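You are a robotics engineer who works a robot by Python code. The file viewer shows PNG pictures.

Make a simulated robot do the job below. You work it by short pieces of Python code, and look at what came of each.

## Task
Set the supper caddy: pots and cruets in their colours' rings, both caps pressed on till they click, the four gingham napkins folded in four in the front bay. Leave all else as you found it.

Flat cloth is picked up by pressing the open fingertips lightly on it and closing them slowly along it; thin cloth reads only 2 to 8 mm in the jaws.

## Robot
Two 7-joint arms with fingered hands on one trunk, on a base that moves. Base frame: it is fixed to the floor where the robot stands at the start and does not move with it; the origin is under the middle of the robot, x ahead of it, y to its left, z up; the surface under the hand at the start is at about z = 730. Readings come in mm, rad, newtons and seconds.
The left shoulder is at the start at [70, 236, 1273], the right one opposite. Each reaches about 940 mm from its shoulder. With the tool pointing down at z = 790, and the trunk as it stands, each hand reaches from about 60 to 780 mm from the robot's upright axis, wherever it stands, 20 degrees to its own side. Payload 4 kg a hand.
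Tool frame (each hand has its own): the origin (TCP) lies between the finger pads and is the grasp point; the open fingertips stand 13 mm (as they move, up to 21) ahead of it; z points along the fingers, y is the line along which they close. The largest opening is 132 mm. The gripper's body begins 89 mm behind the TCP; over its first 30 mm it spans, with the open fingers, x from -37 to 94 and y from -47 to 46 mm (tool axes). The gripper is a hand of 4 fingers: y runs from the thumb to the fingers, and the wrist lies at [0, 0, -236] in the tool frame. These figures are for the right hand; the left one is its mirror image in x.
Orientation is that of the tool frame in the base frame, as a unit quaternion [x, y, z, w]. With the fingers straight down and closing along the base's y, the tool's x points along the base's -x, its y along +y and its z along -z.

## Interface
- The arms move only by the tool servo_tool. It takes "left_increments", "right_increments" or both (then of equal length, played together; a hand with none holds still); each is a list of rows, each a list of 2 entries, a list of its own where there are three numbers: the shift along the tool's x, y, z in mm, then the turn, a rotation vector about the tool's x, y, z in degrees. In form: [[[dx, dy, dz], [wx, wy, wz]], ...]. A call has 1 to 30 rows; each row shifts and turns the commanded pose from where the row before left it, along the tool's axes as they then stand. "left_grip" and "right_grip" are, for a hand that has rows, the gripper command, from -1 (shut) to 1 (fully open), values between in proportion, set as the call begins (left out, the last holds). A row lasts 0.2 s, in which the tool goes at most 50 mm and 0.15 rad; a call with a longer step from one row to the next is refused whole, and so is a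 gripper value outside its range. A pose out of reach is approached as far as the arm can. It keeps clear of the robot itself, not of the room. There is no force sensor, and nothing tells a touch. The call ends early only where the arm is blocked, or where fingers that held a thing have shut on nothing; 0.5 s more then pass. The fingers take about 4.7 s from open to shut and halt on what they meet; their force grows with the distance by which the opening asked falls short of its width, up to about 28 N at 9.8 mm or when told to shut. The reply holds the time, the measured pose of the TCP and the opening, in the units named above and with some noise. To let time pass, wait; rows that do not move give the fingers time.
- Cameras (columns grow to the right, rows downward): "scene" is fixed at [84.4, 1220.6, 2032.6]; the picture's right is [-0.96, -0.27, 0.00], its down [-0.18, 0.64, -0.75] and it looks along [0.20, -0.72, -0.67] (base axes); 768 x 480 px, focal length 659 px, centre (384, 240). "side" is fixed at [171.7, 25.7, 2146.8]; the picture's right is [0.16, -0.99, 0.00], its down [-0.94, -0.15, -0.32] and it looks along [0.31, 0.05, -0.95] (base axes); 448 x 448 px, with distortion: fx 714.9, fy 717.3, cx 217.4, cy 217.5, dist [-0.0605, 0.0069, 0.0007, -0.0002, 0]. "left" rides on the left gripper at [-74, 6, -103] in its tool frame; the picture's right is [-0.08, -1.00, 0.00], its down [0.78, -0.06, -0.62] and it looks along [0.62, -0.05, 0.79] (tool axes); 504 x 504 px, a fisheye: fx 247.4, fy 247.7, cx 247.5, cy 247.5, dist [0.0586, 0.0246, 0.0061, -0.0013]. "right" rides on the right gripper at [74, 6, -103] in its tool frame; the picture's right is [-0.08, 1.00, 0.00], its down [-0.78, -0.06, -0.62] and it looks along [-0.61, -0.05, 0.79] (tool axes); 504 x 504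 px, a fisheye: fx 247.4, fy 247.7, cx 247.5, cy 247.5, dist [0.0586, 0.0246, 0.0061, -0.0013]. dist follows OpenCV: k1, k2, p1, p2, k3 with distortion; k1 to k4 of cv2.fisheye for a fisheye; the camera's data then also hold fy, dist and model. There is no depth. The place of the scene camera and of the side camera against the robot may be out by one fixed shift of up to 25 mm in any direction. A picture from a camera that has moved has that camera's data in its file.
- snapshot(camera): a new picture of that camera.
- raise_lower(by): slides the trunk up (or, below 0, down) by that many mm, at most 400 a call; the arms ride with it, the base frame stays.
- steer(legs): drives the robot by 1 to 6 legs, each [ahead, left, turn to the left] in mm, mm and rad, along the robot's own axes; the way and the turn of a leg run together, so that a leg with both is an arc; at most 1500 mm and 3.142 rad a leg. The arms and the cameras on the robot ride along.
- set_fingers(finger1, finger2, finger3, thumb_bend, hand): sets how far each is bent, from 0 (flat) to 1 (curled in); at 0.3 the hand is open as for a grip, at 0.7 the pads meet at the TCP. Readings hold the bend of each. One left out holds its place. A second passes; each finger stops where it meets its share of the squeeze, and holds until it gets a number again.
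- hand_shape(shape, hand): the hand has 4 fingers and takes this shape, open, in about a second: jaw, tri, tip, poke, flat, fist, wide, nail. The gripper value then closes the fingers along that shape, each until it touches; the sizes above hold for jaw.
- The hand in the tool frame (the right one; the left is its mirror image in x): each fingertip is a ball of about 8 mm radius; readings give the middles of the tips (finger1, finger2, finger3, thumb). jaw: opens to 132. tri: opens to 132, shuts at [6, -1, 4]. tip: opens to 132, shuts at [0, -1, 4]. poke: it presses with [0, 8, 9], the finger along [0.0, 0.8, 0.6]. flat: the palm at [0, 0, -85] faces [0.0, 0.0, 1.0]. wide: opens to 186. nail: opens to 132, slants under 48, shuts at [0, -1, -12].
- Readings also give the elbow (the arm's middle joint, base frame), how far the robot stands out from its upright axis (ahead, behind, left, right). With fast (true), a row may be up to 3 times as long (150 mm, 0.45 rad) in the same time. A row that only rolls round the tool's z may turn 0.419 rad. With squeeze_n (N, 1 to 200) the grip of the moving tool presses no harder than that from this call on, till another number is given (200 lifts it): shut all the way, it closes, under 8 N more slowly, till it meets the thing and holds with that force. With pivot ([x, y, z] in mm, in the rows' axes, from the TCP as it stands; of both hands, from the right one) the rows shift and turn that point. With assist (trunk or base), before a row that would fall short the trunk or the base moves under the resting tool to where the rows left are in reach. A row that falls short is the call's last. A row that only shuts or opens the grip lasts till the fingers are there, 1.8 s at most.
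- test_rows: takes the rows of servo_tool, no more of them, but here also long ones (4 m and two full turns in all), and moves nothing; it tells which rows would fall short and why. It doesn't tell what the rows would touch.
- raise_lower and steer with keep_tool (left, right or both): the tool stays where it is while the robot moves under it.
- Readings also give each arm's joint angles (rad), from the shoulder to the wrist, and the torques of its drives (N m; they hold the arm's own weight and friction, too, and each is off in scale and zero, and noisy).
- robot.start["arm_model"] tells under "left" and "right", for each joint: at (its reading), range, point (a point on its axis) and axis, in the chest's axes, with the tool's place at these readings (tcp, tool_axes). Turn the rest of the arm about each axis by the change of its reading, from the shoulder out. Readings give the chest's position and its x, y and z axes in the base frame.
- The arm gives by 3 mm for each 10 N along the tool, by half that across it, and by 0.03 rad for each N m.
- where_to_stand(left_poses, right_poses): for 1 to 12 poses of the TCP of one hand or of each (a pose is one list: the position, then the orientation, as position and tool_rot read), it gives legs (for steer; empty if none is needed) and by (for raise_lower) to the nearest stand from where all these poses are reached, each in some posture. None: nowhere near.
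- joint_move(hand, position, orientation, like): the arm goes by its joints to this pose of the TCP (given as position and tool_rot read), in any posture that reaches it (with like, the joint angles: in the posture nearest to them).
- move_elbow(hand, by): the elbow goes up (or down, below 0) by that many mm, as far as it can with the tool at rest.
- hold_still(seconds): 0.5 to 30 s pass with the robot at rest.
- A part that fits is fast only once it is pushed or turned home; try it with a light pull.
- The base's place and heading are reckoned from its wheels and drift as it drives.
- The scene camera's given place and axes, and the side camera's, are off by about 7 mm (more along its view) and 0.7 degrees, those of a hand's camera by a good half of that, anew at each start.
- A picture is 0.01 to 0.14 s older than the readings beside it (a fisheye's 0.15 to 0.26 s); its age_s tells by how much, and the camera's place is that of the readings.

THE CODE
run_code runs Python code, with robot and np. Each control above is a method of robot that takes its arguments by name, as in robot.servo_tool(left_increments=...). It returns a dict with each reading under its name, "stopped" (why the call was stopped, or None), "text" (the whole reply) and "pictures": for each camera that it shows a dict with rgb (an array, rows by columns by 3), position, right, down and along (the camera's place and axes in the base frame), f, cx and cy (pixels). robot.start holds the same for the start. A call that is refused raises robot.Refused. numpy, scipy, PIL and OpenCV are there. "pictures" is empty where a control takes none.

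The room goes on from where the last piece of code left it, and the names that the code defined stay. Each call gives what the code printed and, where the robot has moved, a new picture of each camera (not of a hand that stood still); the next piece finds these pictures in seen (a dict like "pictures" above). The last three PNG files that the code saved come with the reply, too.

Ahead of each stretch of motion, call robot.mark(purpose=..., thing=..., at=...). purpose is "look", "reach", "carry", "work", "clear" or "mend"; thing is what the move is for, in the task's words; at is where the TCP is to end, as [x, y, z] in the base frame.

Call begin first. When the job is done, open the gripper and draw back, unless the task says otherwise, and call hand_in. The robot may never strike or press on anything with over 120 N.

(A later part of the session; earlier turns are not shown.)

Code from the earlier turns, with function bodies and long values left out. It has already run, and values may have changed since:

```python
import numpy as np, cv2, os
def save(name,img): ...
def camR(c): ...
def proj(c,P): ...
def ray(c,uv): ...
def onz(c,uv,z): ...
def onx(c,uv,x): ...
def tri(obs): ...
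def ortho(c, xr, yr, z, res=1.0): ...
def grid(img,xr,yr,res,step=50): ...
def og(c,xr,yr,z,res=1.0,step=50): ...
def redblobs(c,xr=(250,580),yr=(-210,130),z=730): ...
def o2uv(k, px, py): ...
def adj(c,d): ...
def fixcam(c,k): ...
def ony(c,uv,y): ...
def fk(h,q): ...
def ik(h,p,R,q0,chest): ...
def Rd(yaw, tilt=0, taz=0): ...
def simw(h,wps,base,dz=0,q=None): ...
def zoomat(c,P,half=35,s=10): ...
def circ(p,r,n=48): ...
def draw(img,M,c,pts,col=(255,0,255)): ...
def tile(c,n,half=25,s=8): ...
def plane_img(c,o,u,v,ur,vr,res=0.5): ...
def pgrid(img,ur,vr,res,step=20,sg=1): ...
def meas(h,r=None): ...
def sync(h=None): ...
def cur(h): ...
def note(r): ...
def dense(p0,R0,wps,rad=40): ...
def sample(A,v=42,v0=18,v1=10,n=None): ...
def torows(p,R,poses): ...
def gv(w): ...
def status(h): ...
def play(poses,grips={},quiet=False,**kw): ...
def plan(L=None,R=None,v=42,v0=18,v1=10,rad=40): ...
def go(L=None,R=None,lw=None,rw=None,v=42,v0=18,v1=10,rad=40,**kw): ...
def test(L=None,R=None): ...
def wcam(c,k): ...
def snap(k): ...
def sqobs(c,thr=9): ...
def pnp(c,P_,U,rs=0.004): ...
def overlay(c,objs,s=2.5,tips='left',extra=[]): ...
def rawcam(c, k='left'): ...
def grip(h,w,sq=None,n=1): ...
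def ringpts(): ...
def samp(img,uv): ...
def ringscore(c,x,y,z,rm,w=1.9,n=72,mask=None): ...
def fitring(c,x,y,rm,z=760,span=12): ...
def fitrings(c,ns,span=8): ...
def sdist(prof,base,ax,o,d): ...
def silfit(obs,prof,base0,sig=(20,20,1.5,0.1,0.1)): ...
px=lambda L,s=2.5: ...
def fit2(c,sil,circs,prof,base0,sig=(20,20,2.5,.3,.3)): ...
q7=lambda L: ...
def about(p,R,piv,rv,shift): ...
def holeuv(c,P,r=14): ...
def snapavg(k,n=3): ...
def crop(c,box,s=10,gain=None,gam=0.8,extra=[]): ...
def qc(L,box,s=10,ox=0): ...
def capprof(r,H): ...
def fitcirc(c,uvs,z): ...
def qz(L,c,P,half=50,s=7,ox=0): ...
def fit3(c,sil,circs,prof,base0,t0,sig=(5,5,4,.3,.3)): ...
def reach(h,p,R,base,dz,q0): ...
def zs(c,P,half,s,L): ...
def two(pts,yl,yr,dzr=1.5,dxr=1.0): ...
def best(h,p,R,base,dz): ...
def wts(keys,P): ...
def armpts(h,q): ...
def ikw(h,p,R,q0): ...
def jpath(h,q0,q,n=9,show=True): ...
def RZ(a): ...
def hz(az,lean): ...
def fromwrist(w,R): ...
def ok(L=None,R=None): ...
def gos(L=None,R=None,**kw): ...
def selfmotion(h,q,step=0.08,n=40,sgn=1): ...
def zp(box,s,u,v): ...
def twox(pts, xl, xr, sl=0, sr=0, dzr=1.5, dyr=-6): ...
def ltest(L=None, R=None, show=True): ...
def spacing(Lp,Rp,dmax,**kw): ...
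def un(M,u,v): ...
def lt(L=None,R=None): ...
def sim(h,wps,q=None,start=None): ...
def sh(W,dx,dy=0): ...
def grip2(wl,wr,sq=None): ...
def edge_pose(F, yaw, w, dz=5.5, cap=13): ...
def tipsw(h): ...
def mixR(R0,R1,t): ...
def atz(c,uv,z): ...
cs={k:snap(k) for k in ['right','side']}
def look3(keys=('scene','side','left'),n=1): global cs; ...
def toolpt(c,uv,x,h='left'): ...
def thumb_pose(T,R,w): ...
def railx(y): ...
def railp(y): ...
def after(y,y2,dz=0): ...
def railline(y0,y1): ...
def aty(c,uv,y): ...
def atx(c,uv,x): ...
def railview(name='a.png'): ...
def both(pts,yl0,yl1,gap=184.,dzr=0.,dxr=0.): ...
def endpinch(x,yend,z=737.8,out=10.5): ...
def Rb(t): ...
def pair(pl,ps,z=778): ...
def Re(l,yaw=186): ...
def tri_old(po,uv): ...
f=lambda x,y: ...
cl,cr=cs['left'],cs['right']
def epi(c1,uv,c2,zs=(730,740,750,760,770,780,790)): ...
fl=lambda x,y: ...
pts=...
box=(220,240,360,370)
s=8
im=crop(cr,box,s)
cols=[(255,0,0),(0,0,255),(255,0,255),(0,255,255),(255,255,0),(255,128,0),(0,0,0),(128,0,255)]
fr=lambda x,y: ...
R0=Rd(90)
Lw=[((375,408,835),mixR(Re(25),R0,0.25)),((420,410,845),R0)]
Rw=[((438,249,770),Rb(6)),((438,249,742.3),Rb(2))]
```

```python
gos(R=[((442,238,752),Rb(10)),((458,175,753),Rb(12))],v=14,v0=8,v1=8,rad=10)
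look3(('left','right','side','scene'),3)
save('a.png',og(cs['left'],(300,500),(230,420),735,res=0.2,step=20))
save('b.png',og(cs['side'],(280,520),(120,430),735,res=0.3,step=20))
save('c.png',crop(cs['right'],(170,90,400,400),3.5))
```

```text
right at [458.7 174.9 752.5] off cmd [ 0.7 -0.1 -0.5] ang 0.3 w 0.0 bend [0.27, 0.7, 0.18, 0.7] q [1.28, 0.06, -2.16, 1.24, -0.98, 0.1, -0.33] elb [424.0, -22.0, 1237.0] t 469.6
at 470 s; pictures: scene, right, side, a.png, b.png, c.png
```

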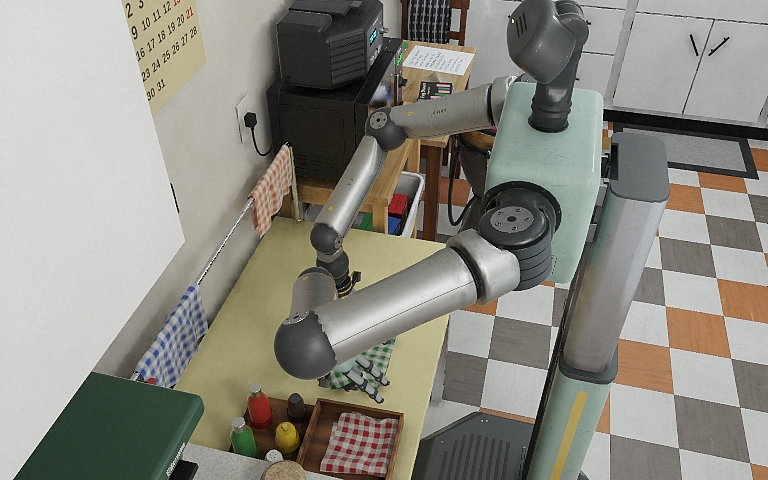

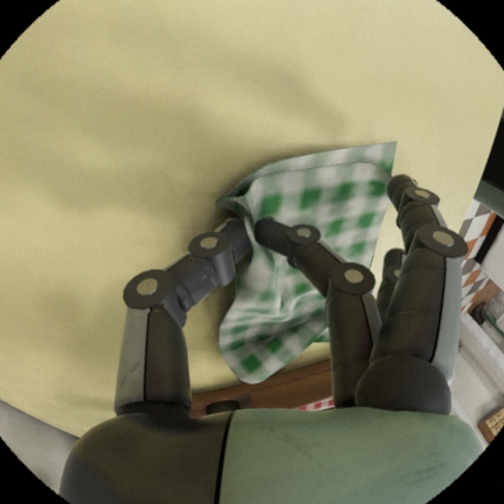

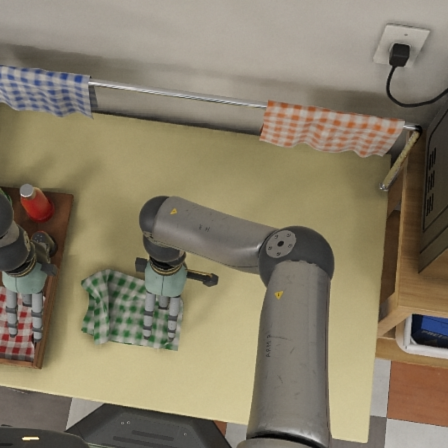

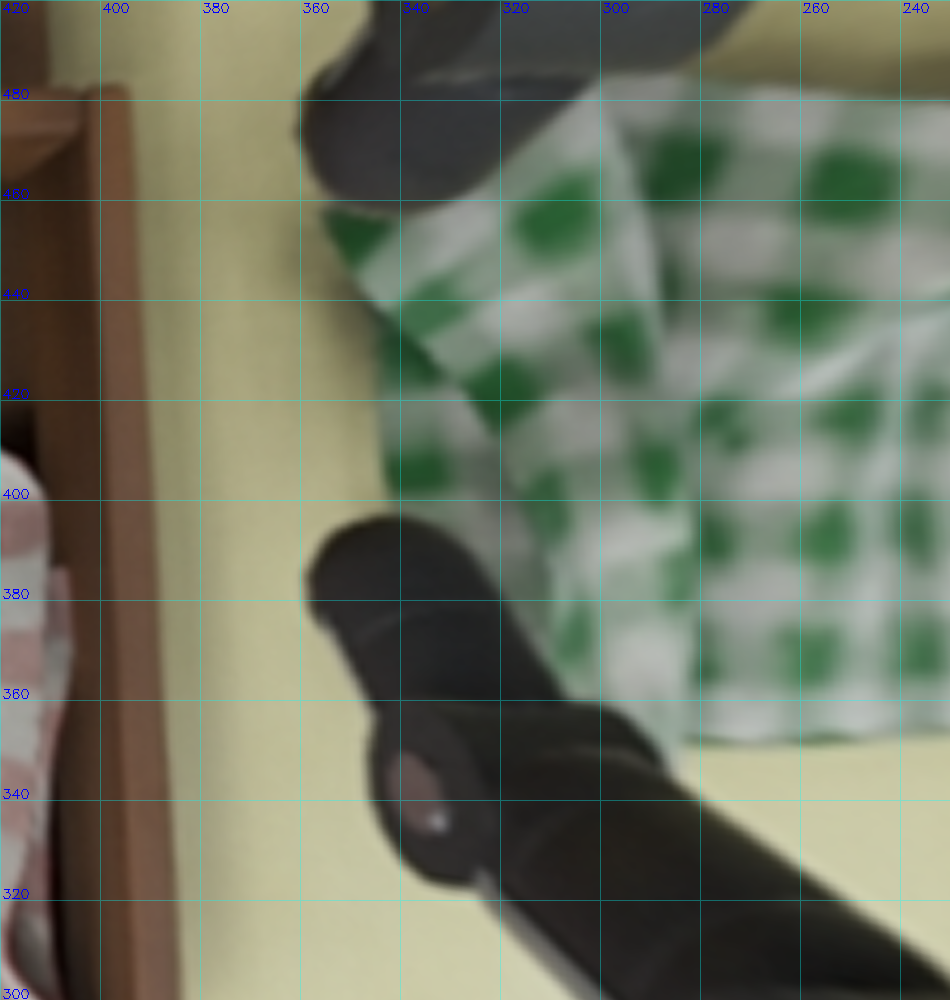

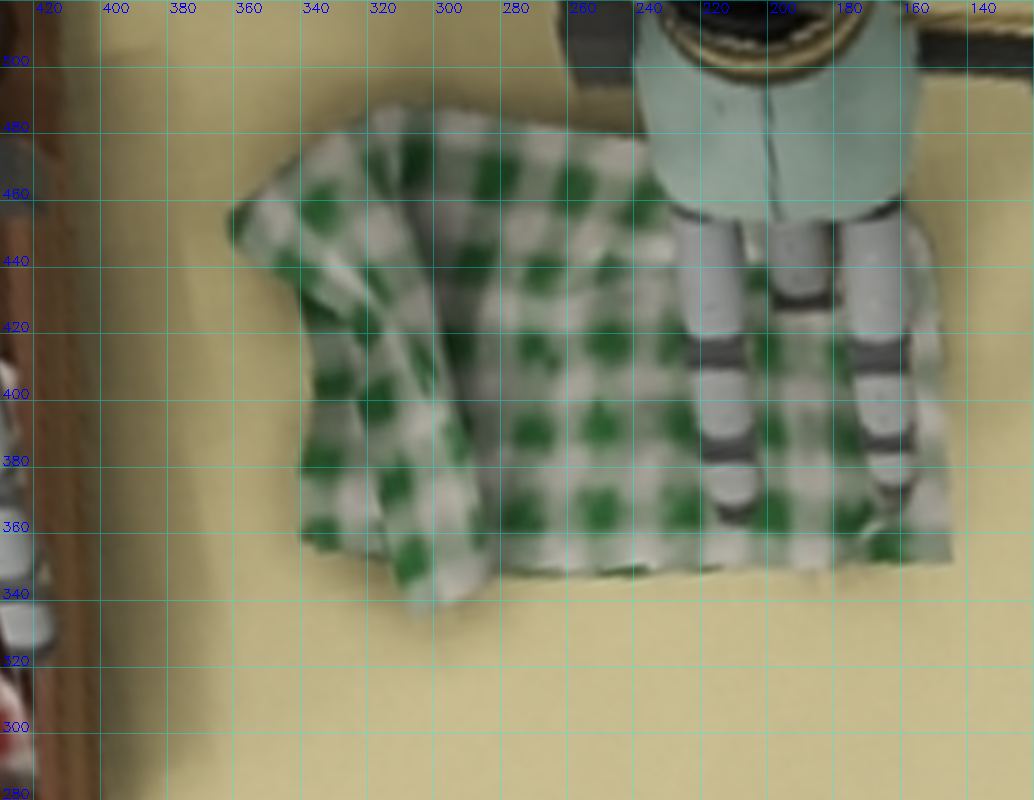

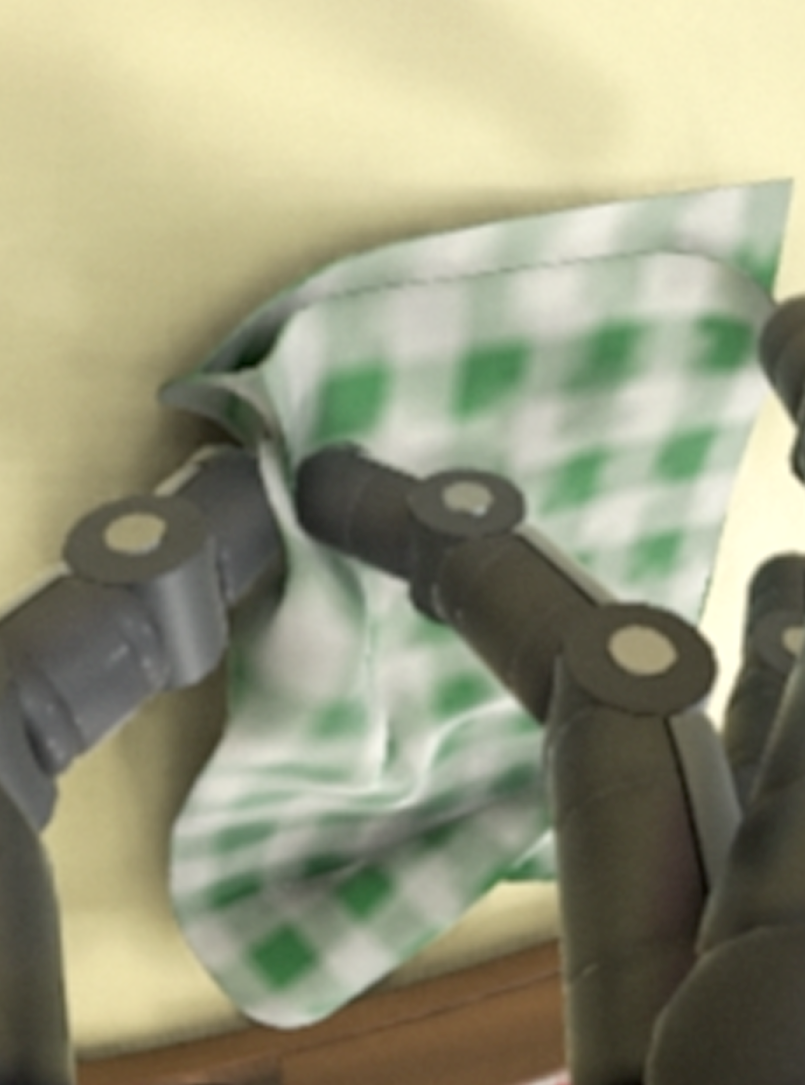

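```python
cl,cr,csd=cs['left'],cs['right'],cs['side']
def P735(c,x,y): return proj(c,np.array([x,y,735.]))[0]
fr=lambda x,y:(170+x/3.5,90+y/3.5)
print('cell r3 crease',tri([(cl,P735(cl,456,309)),(cr,fr(283,955))]), tri([(cl,P735(cl,456,309)),(csd,P735(csd,459,335))]))
print('cell r3 next',tri([(cl,P735(cl,431,296)),(cr,fr(362,892))]))
print('corner',tri([(cl,P735(cl,458,356)),(csd,P735(csd,452,362))]))
print('r1 cell2',tri([(cl,P735(cl,438,335)),(csd,P735(csd,441,343))]))
print('r1 cell3',tri([(cl,P735(cl,421,319)),(csd,P735(csd,422,320))]))
print('flat ref',tri([(cl,P735(cl,463,250)),(csd,P735(csd,465,258))]),tri([(cl,P735(cl,394,258)),(csd,P735(csd,391,251))]))
save('a.png',crop(cl,(170,170,330,300),6))
save('b.png',crop(cs['scene'],(310,310,420,410),9))
```

```text
cell r3 crease (array([459.5, 319.4, 747.7]), [np.float64(5.929247224389192), np.float64(5.929247224389252)]) (array([452.4, 329.6, 760.5]), [np.float64(1.3963228608549418), np.float64(1.3963228608549094)])
cell r3 next (array([436.2, 304.3, 743.3]), [np.float64(5.952168752357625), np.float64(5.952168752357638)])
corner (array([453.6, 360.6, 742.1]), [np.float64(2.9105420880483086), np.float64(2.9105420880483654)])
r1 cell2 (array([438.1, 341.1, 744.1]), [np.float64(1.1373037484524453), np.float64(1.1373037484523127)])
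r1 cell3 (array([421.4, 319.8, 736.2]), [np.float64(0.4157862705843119), np.float64(0.415786270584418)])
flat ref (array([462.6, 257. , 741.6]), [np.float64(1.0506546164227362), np.float64(1.0506546164228951)]) (array([392.7, 251.8, 728.9]), [np.float64(0.7578433280565178), np.float64(0.7578433280565746)])
at 470 s; pictures: a.png, b.png
```

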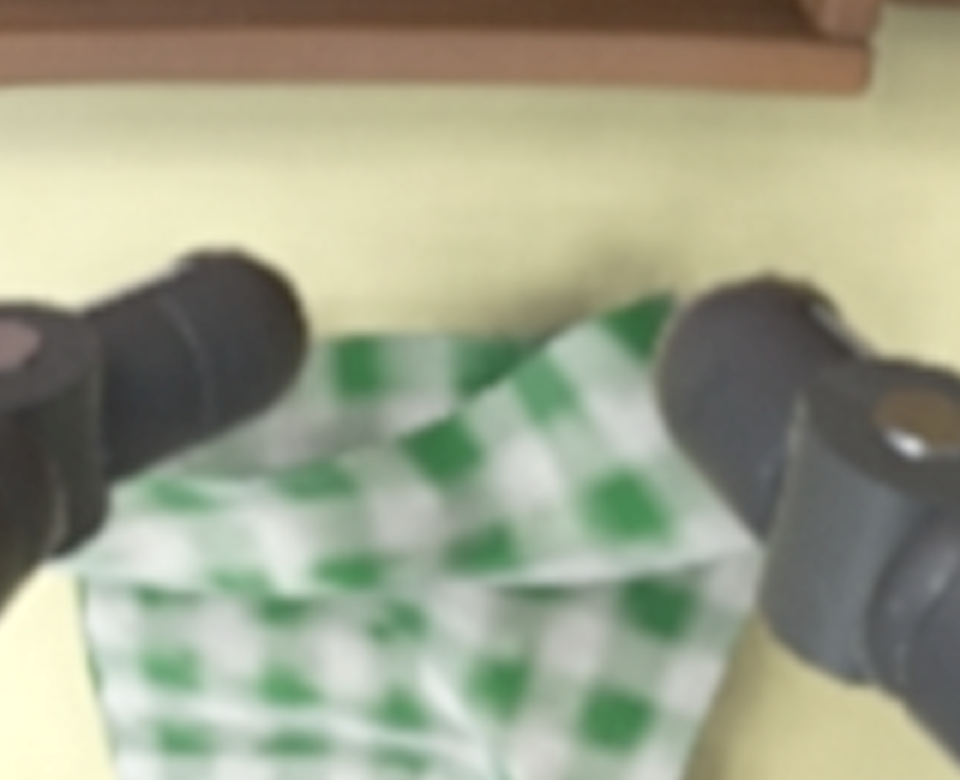

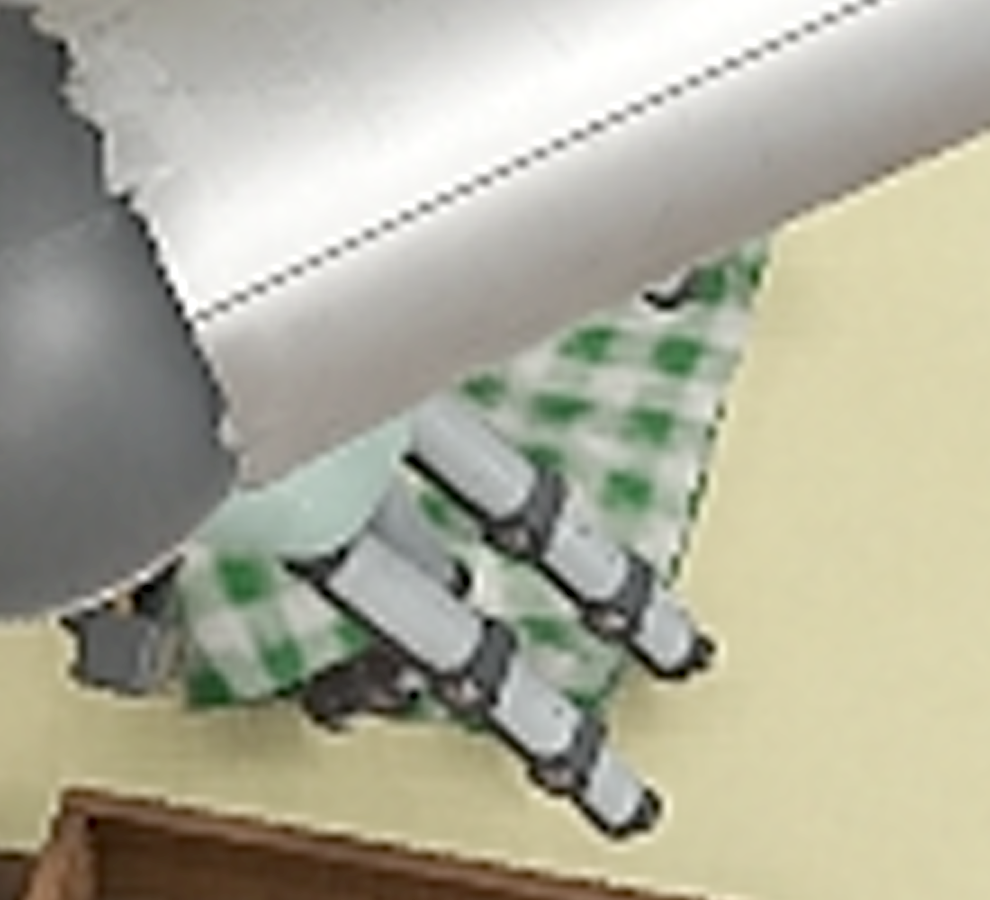

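```python
R0=Rd(90)
gos(L=[((428,365,800),R0),((428,354,760),R0),((428,352,742.5),R0)],v=30,v0=14,v1=6,rad=15); tipsw('left')
look3(('left',),2); im1=crop(cs['left'],(150,130,350,330),4.5)
save('a.png',im1)
```

```text
left at [428.1 352.2 742.1] off cmd [ 0.1  0.2 -0.4] ang 0.2 w 31.2 bend [0.02, 0.61, 0.01, 0.61] q [1.19, 0.51, -2.07, 1.67, -0.91, -0.39, -0.46] elb [383.0, 587.0, 1222.0] t 471.3
tool [ 0.  23.   4.4] [  0.1 -25.4   2.6] world F [405.1 352.3 737.7] T [453.5 352.  739.5]
at 471 s; pictures: scene, left, side, a.png
```

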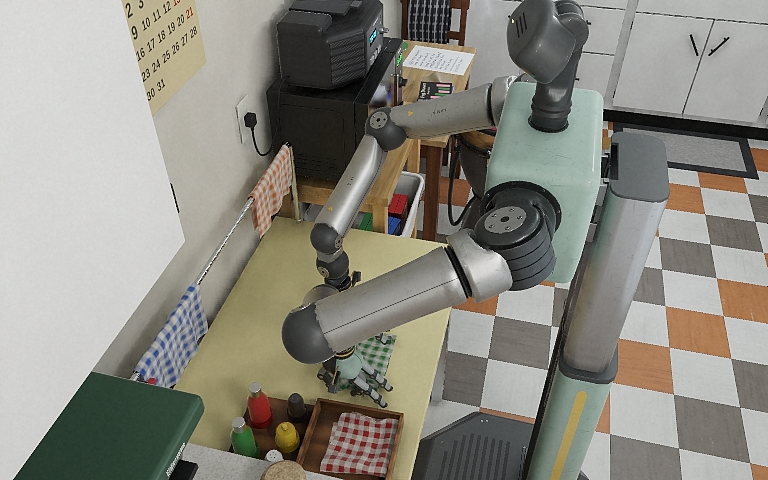

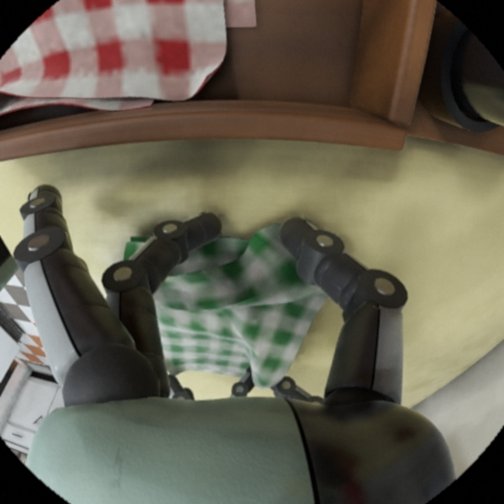

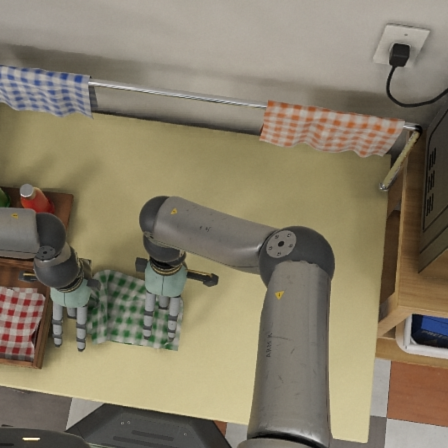

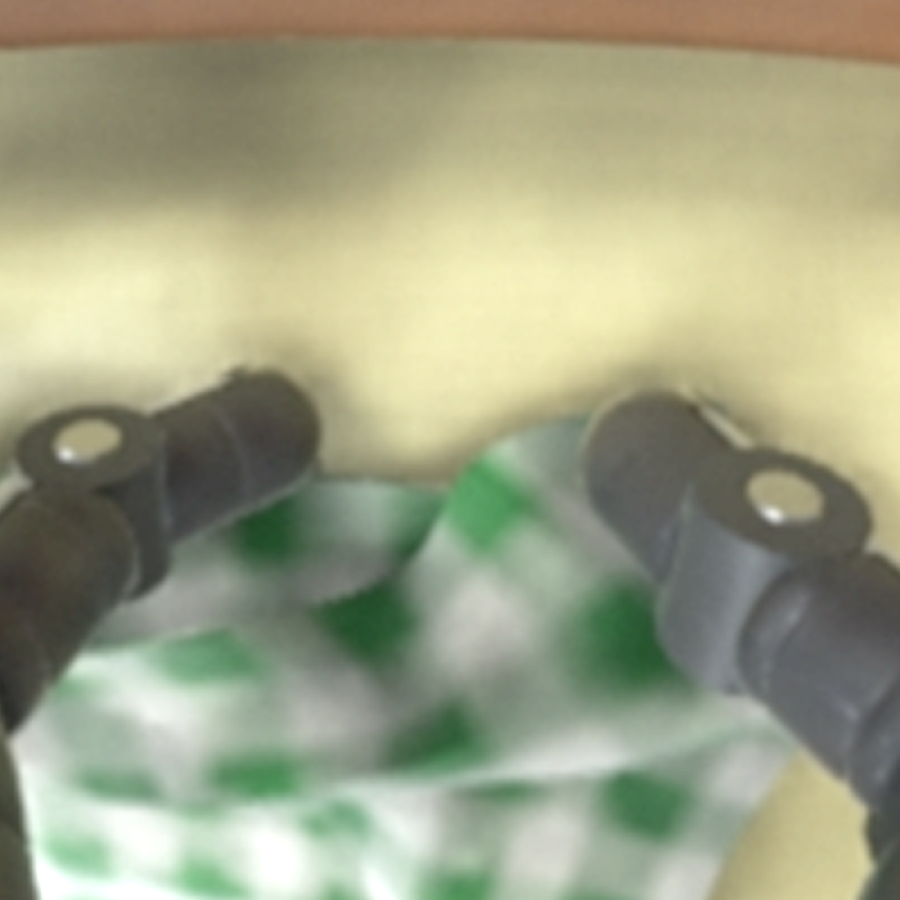

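```python
gos(R=[((456,142,753),Rb(12))],v=10,v0=7,v1=6)
look3(('left','side'),3)
save('a.png',crop(cs['left'],(130,170,350,400),4.5))
save('b.png',og(cs['left'],(330,500),(250,400),731,res=0.16,step=20))
save('c.png',og(cs['side'],(280,520),(100,410),735,res=0.3,step=20))
```

```text
right at [456.6 142.9 753.1] off cmd [0.6 0.9 0.1] ang 0.3 w 0.0 bend [0.27, 0.7, 0.18, 0.7] q [1.31, 0.13, -2.19, 1.32, -0.94, 0.08, -0.33] elb [426.0, -48.0, 1245.0] t 473.4
at 473 s; pictures: scene, right, side, a.png, b.png, c.png
```

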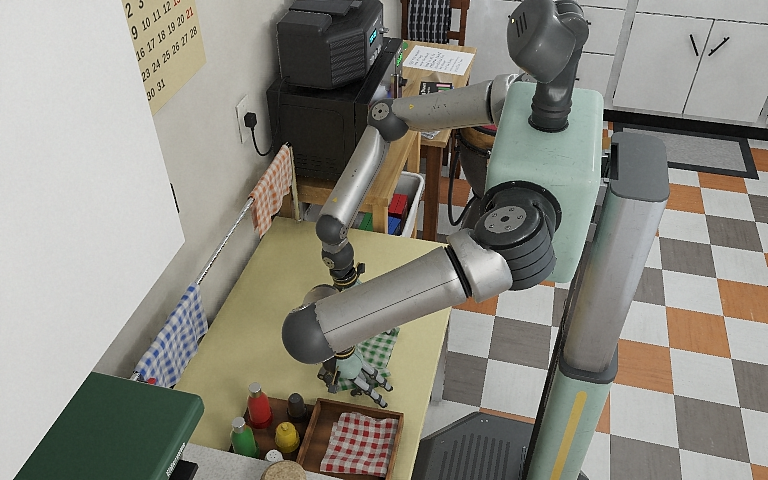

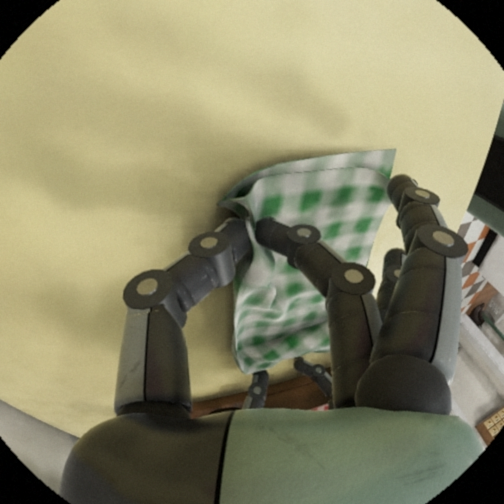

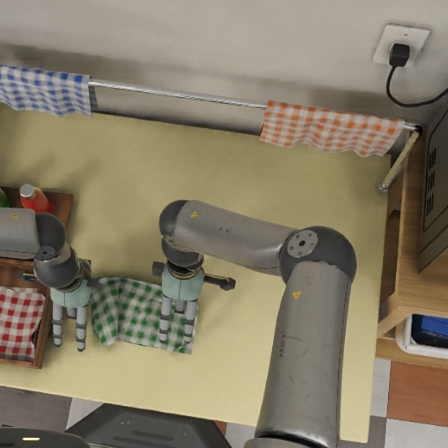

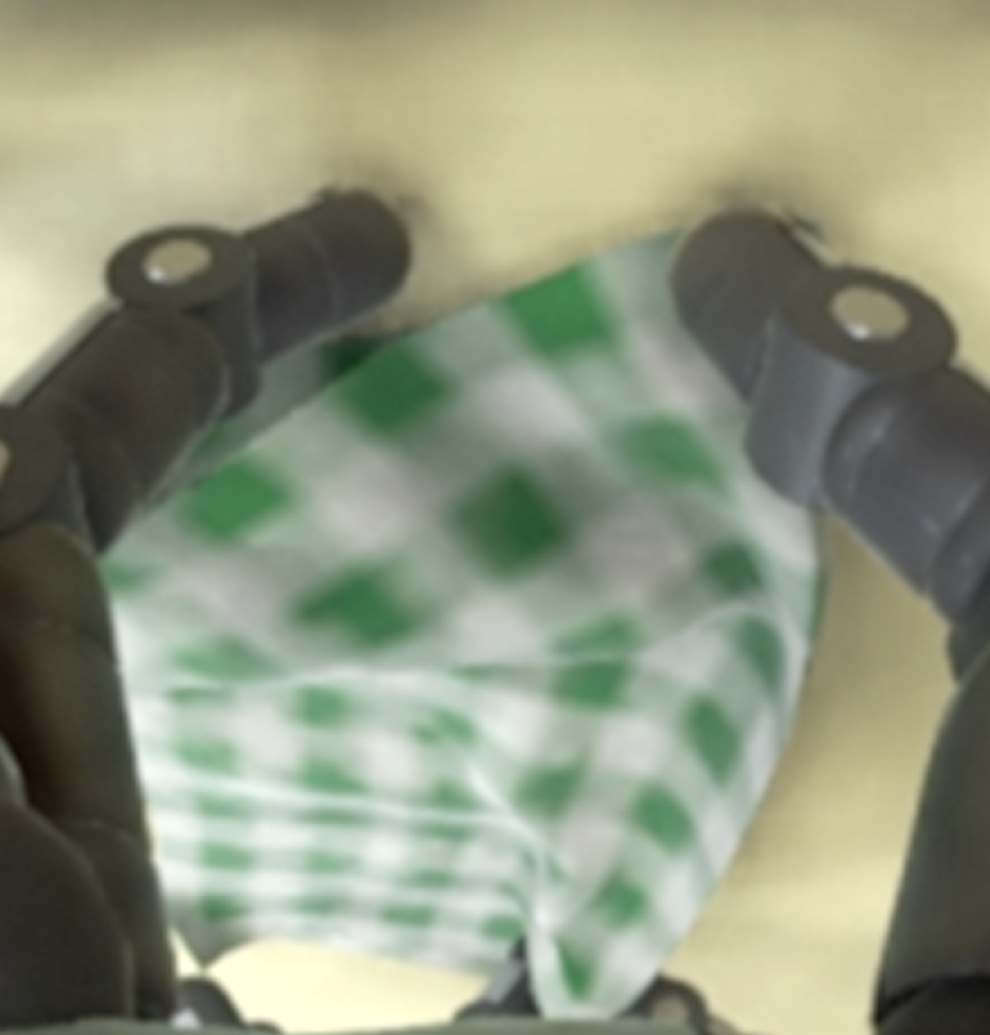

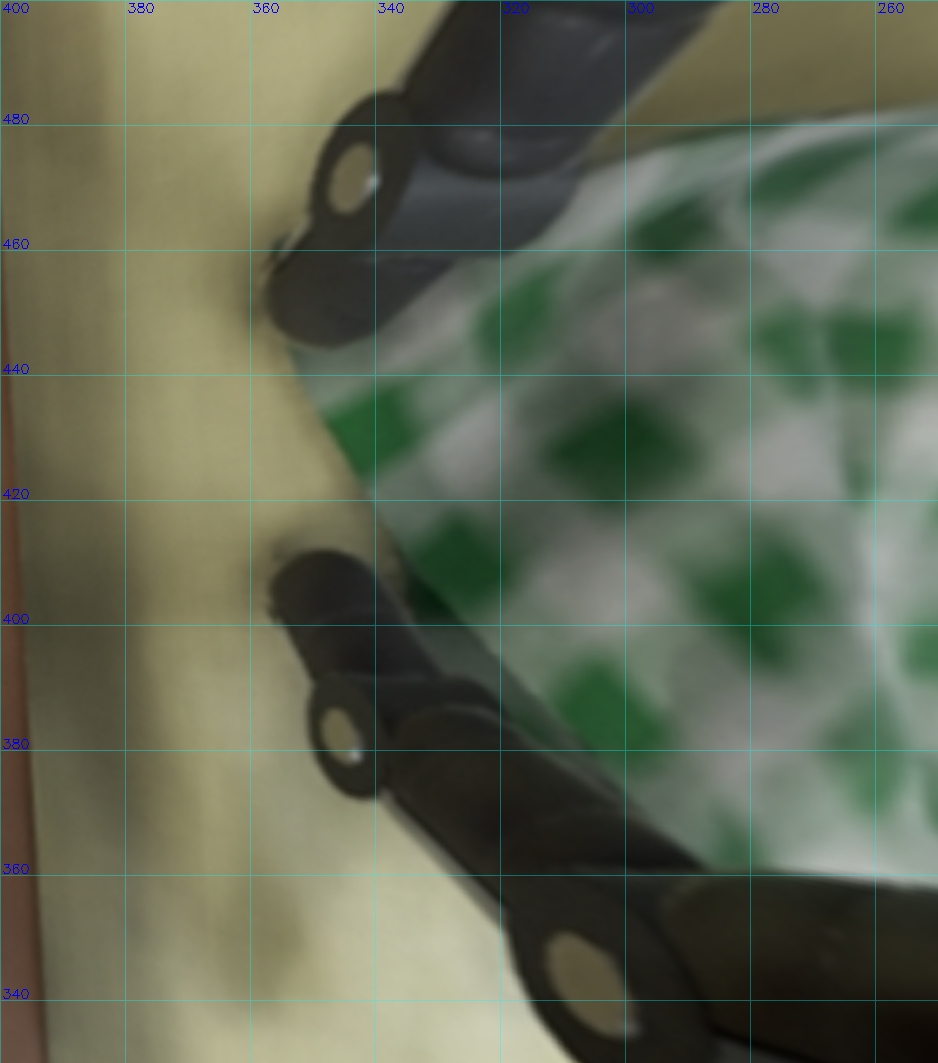

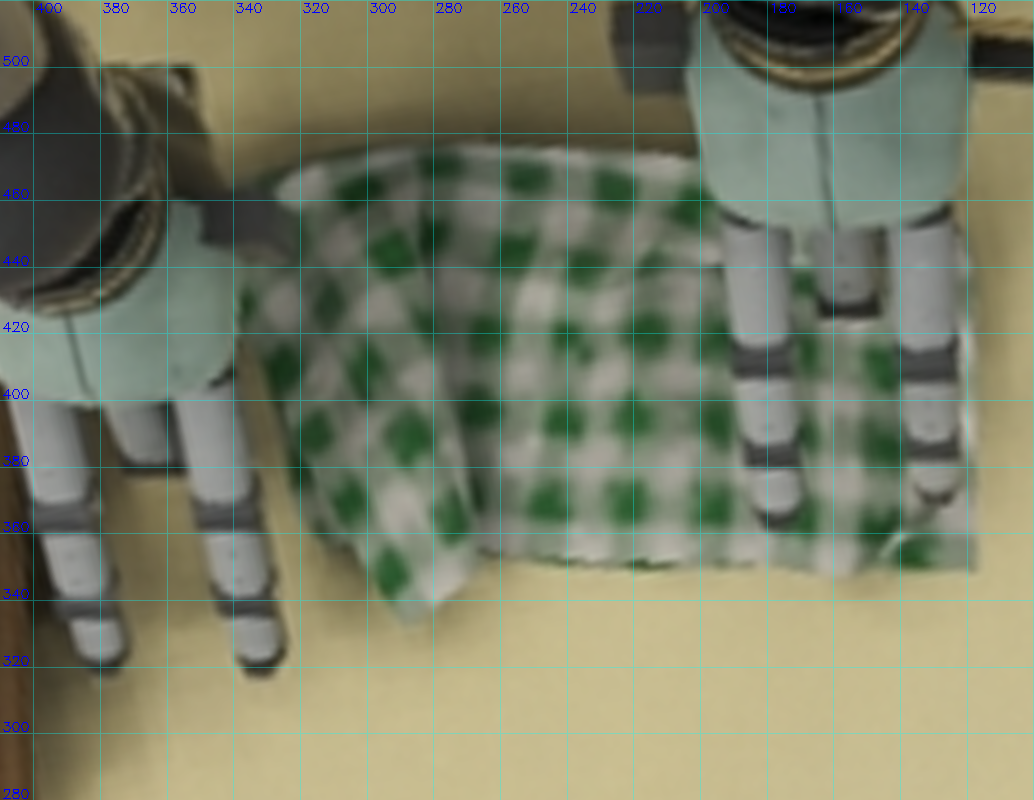

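```python
R1=Rd(112)
gos(L=[((431,349,758),Rd(95)),((448,323,760),R1),((448,322,741.3),R1)],v=14,v0=9,v1=6,rad=8); tipsw('left')
look3(('left',),2); im1=crop(cs['left'],(150,140,350,340),3.5)
grip('left',0,20); tipsw('left')
look3(('left',),2); im2=crop(cs['left'],(150,140,350,340),3.5)
save('a.png',np.hstack([im1,im2]))
```

```text
left at [447.6 321.1 742.1] off cmd [-0.4 -0.9  0.8] ang 0.2 w 32.0 bend [0.02, 0.61, 0.01, 0.6] q [1.14, 0.44, -1.95, 1.57, -0.99, -0.39, -0.1] elb [385.0, 563.0, 1205.0] t 476.0
tool [-1.3 22.   5.7] [ -0.1 -23.8   2.6] world F [426.7 314.2 736.4] T [469.7 330.  739.5]
left grip -> 14.0 [0.15, 0.73, 0.14, 0.66] None t 477.1
tool [-0.3  3.7  0. ] [ -0.2 -11.4   1.4] world F [443.6 320.6 741. ] T [457.6 326.1 739.6]
at 477 s; pictures: scene, left, side, a.png
```

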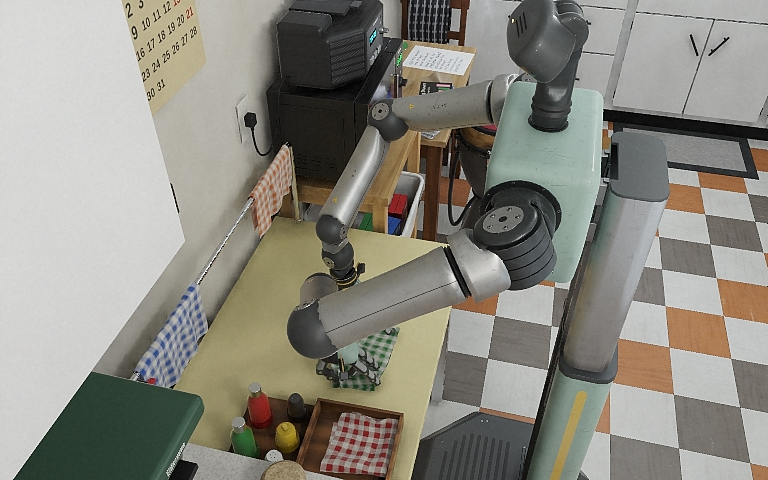

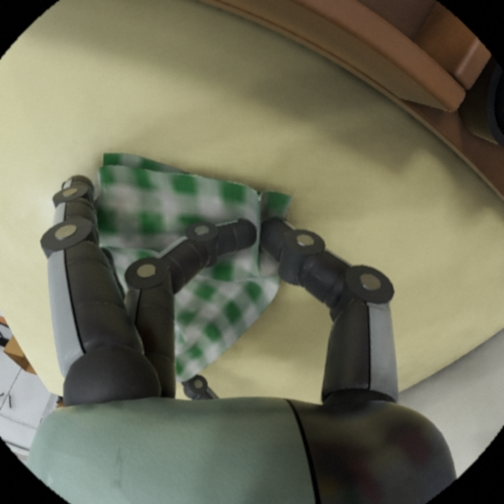

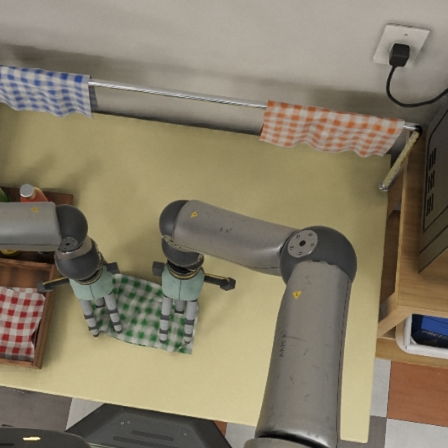

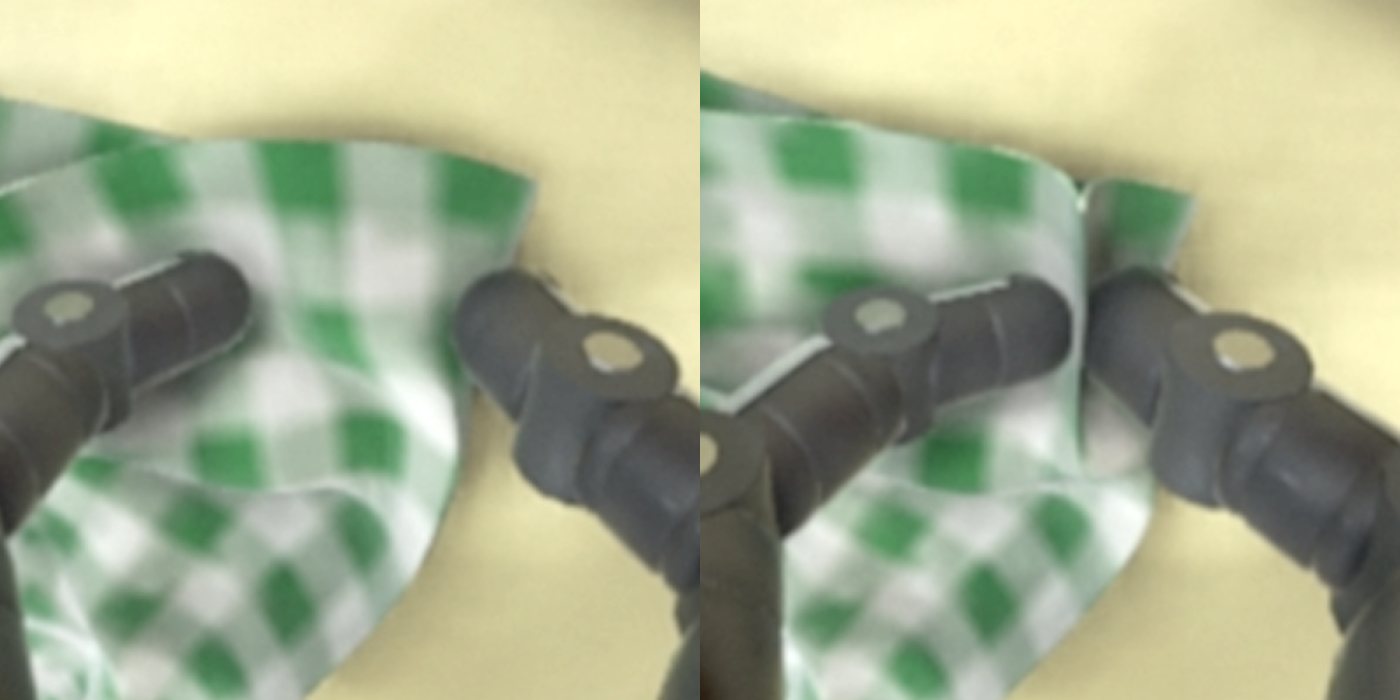

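```python
def Rq(ly,lx,yaw=90):   # lean ly towards +y, lx towards -x
    return Rd(yaw,np.hypot(ly,lx),np.degrees(np.arctan2(ly,-lx)))
Lw=[((447,323,752),Rd(110)),((440,327,790),Rq(0,5,98)),((400,332,850),Rq(0,8)),((370,334,895),Rq(0,8))]
Rw=[((455,143,758),Rb(12)),((446,146,790),Rb(10)),((400,150,850),Rb(8)),((370,152,895),Rb(8))]
L2=[((320,430,935),Rq(12,8)),((283,582,925),Rq(24,8)),((283,582,893),Rq(24,8)),((325,582,882),Rq(24,8)),((372,582,858),Rq(24,8)),((408,582,822),Rq(24,8)),((422,582,793),Rq(24,8))]
R2=[((320,248,935),Rq(6,8)),((290,402,925),Rq(12,8)),((290,402,897),Rq(12,10)),((332,402,892),Rq(12,12)),((379,402,868),Rq(12,14)),((415,402,830),Rq(12,15)),((430,404,797),Rq(12,15))]
sim('left',Lw+L2); sim('right',Rw+R2); print(ltest(L=Lw+L2,R=Rw+R2))
play(plan(Lw,Rw,v=26,v0=6,v1=12,rad=25))
tipsw('left'); tipsw('right')
look3(('scene','left','right'),2)
b=np.hstack([crop(cs['left'],(130,80,370,400),3),crop(cs['right'],(130,80,370,400),3)]); save('b.png',b)
save('a.png',crop(cs['scene'],(280,260,460,440),5))
```

```text
[447, 323, 752] err 0 [1.16, 0.45, -1.96, 1.59, -1.0, -0.38, -0.12] elb [389, 559, 1212] wr [473, 336, 1061]
[440, 327, 790] err 0 [1.24, 0.47, -1.95, 1.65, -1.1, -0.25, -0.27] elb [399, 564, 1239] wr [485, 335, 1100]
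[400, 332, 850] err 0 [1.34, 0.54, -1.93, 1.89, -1.21, -0.2, -0.25] elb [399, 587, 1272] wr [458, 336, 1158]
[370, 334, 895] err 0 [1.4, 0.59, -1.9, 2.08, -1.28, -0.18, -0.1] elb [396, 601, 1294] wr [428, 335, 1203]
[320, 430, 935] err 0 [1.54, 0.68, -2.02, 2.33, -1.45, -0.17, 0.08] elb [384, 629, 1333] wr [377, 364, 1237]
[283, 582, 925] err 0 [1.69, 0.9, -2.39, 2.38, -1.45, -0.37, -0.08] elb [329, 693, 1358] wr [353, 459, 1202]
[283, 582, 893] err 0 [1.6, 0.87, -2.41, 2.29, -1.38, -0.43, -0.11] elb [337, 685, 1339] wr [357, 462, 1168]
[325, 582, 882] err 0 [1.6, 0.83, -2.37, 2.16, -1.35, -0.37, -0.22] elb [346, 676, 1339] wr [395, 463, 1160]
[372, 582, 858] err 0 [1.56, 0.77, -2.35, 1.97, -1.29, -0.32, -0.34] elb [362, 658, 1330] wr [437, 464, 1139]
[408, 582, 822] err 0 [1.49, 0.68, -2.34, 1.77, -1.21, -0.28, -0.44] elb [377, 636, 1309] wr [470, 465, 1105]
[422, 582, 793] err 0 [1.42, 0.63, -2.34, 1.64, -1.16, -0.27, -0.5] elb [383, 621, 1290] wr [483, 465, 1077]
[455, 143, 758] err 0 [1.31, 0.12, -2.19, 1.31, -0.95, 0.1, -0.33] elb [430, -55, 1247] wr [513, 145, 1067]
[446, 146, 790] err 0 [1.37, 0.17, -2.15, 1.48, -0.98, 0.03, -0.25] elb [435, -71, 1268] wr [498, 146, 1100]
[400, 150, 850] err 0 [1.47, 0.24, -2.1, 1.8, -1.06, -0.07, -0.04] elb [439, -93, 1303] wr [450, 150, 1161]
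[370, 152, 895] err 0 [1.53, 0.26, -2.04, 1.97, -1.12, -0.07, 0.1] elb [440, -101, 1328] wr [419, 153, 1206]
[320, 248, 935] err 0 [1.53, 0.09, -1.91, 2.03, -1.13, -0.09, 0.33] elb [446, -40, 1330] wr [370, 217, 1244]
[290, 402, 925] err 0 [1.44, -0.26, -1.87, 1.69, -1.07, -0.1, 0.35] elb [422, 80, 1304] wr [340, 339, 1229]
[290, 402, 897] err 0 [1.39, -0.26, -1.92, 1.63, -1.02, -0.08, 0.28] elb [419, 79, 1285] wr [350, 339, 1199]
[332, 402, 892] err 0 [1.4, -0.24, -1.93, 1.5, -1.0, 0.03, 0.16] elb [422, 72, 1287] wr [395, 337, 1194]
[379, 402, 868] err 0 [1.38, -0.26, -1.98, 1.29, -0.97, 0.17, 0.01] elb [418, 78, 1279] wr [442, 337, 1169]
[415, 402, 830] err 0 [1.32, -0.32, -2.07, 1.03, -0.92, 0.29, -0.13] elb [404, 99, 1259] wr [474, 340, 1131]
[430, 404, 797] err 0 [1.17, -0.38, -1.98, 0.75, -1.03, 0.24, -0.37] elb [379, 118, 1220] wr [493, 346, 1098]
every row is in reach
True
left at [369.8 334.  894.4] off cmd [-0.2  0.  -0.6] ang 0.1 w 12.0 bend [0.19, 0.73, 0.15, 0.67] q [1.43, 0.57, -1.93, 2.09, -1.26, -0.18, -0.08] elb [398.0, 605.0, 1299.0] t 480.1
right at [370.6 152.7 895.1] off cmd [0.6 0.7 0.1] ang 0.2 w 0.0 bend [0.27, 0.7, 0.18, 0.7] q [1.52, 0.28, -2.03, 1.99, -1.14, -0.08, 0.1] elb [436.0, -96.0, 1323.0] t 480.1
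tool [-0.1  4.5  1.6] [  0.  -12.7   2.2] world F [365.1 334.1 893.4] T [382.1 334.  890.4]
tool [0.2 6.  5.7] [  0.  -10.    3.7] world F [363.8 152.5 890.3] T [380.  152.7 890. ]
at 481 s; pictures: scene, right, left, side, b.png, a.png
```

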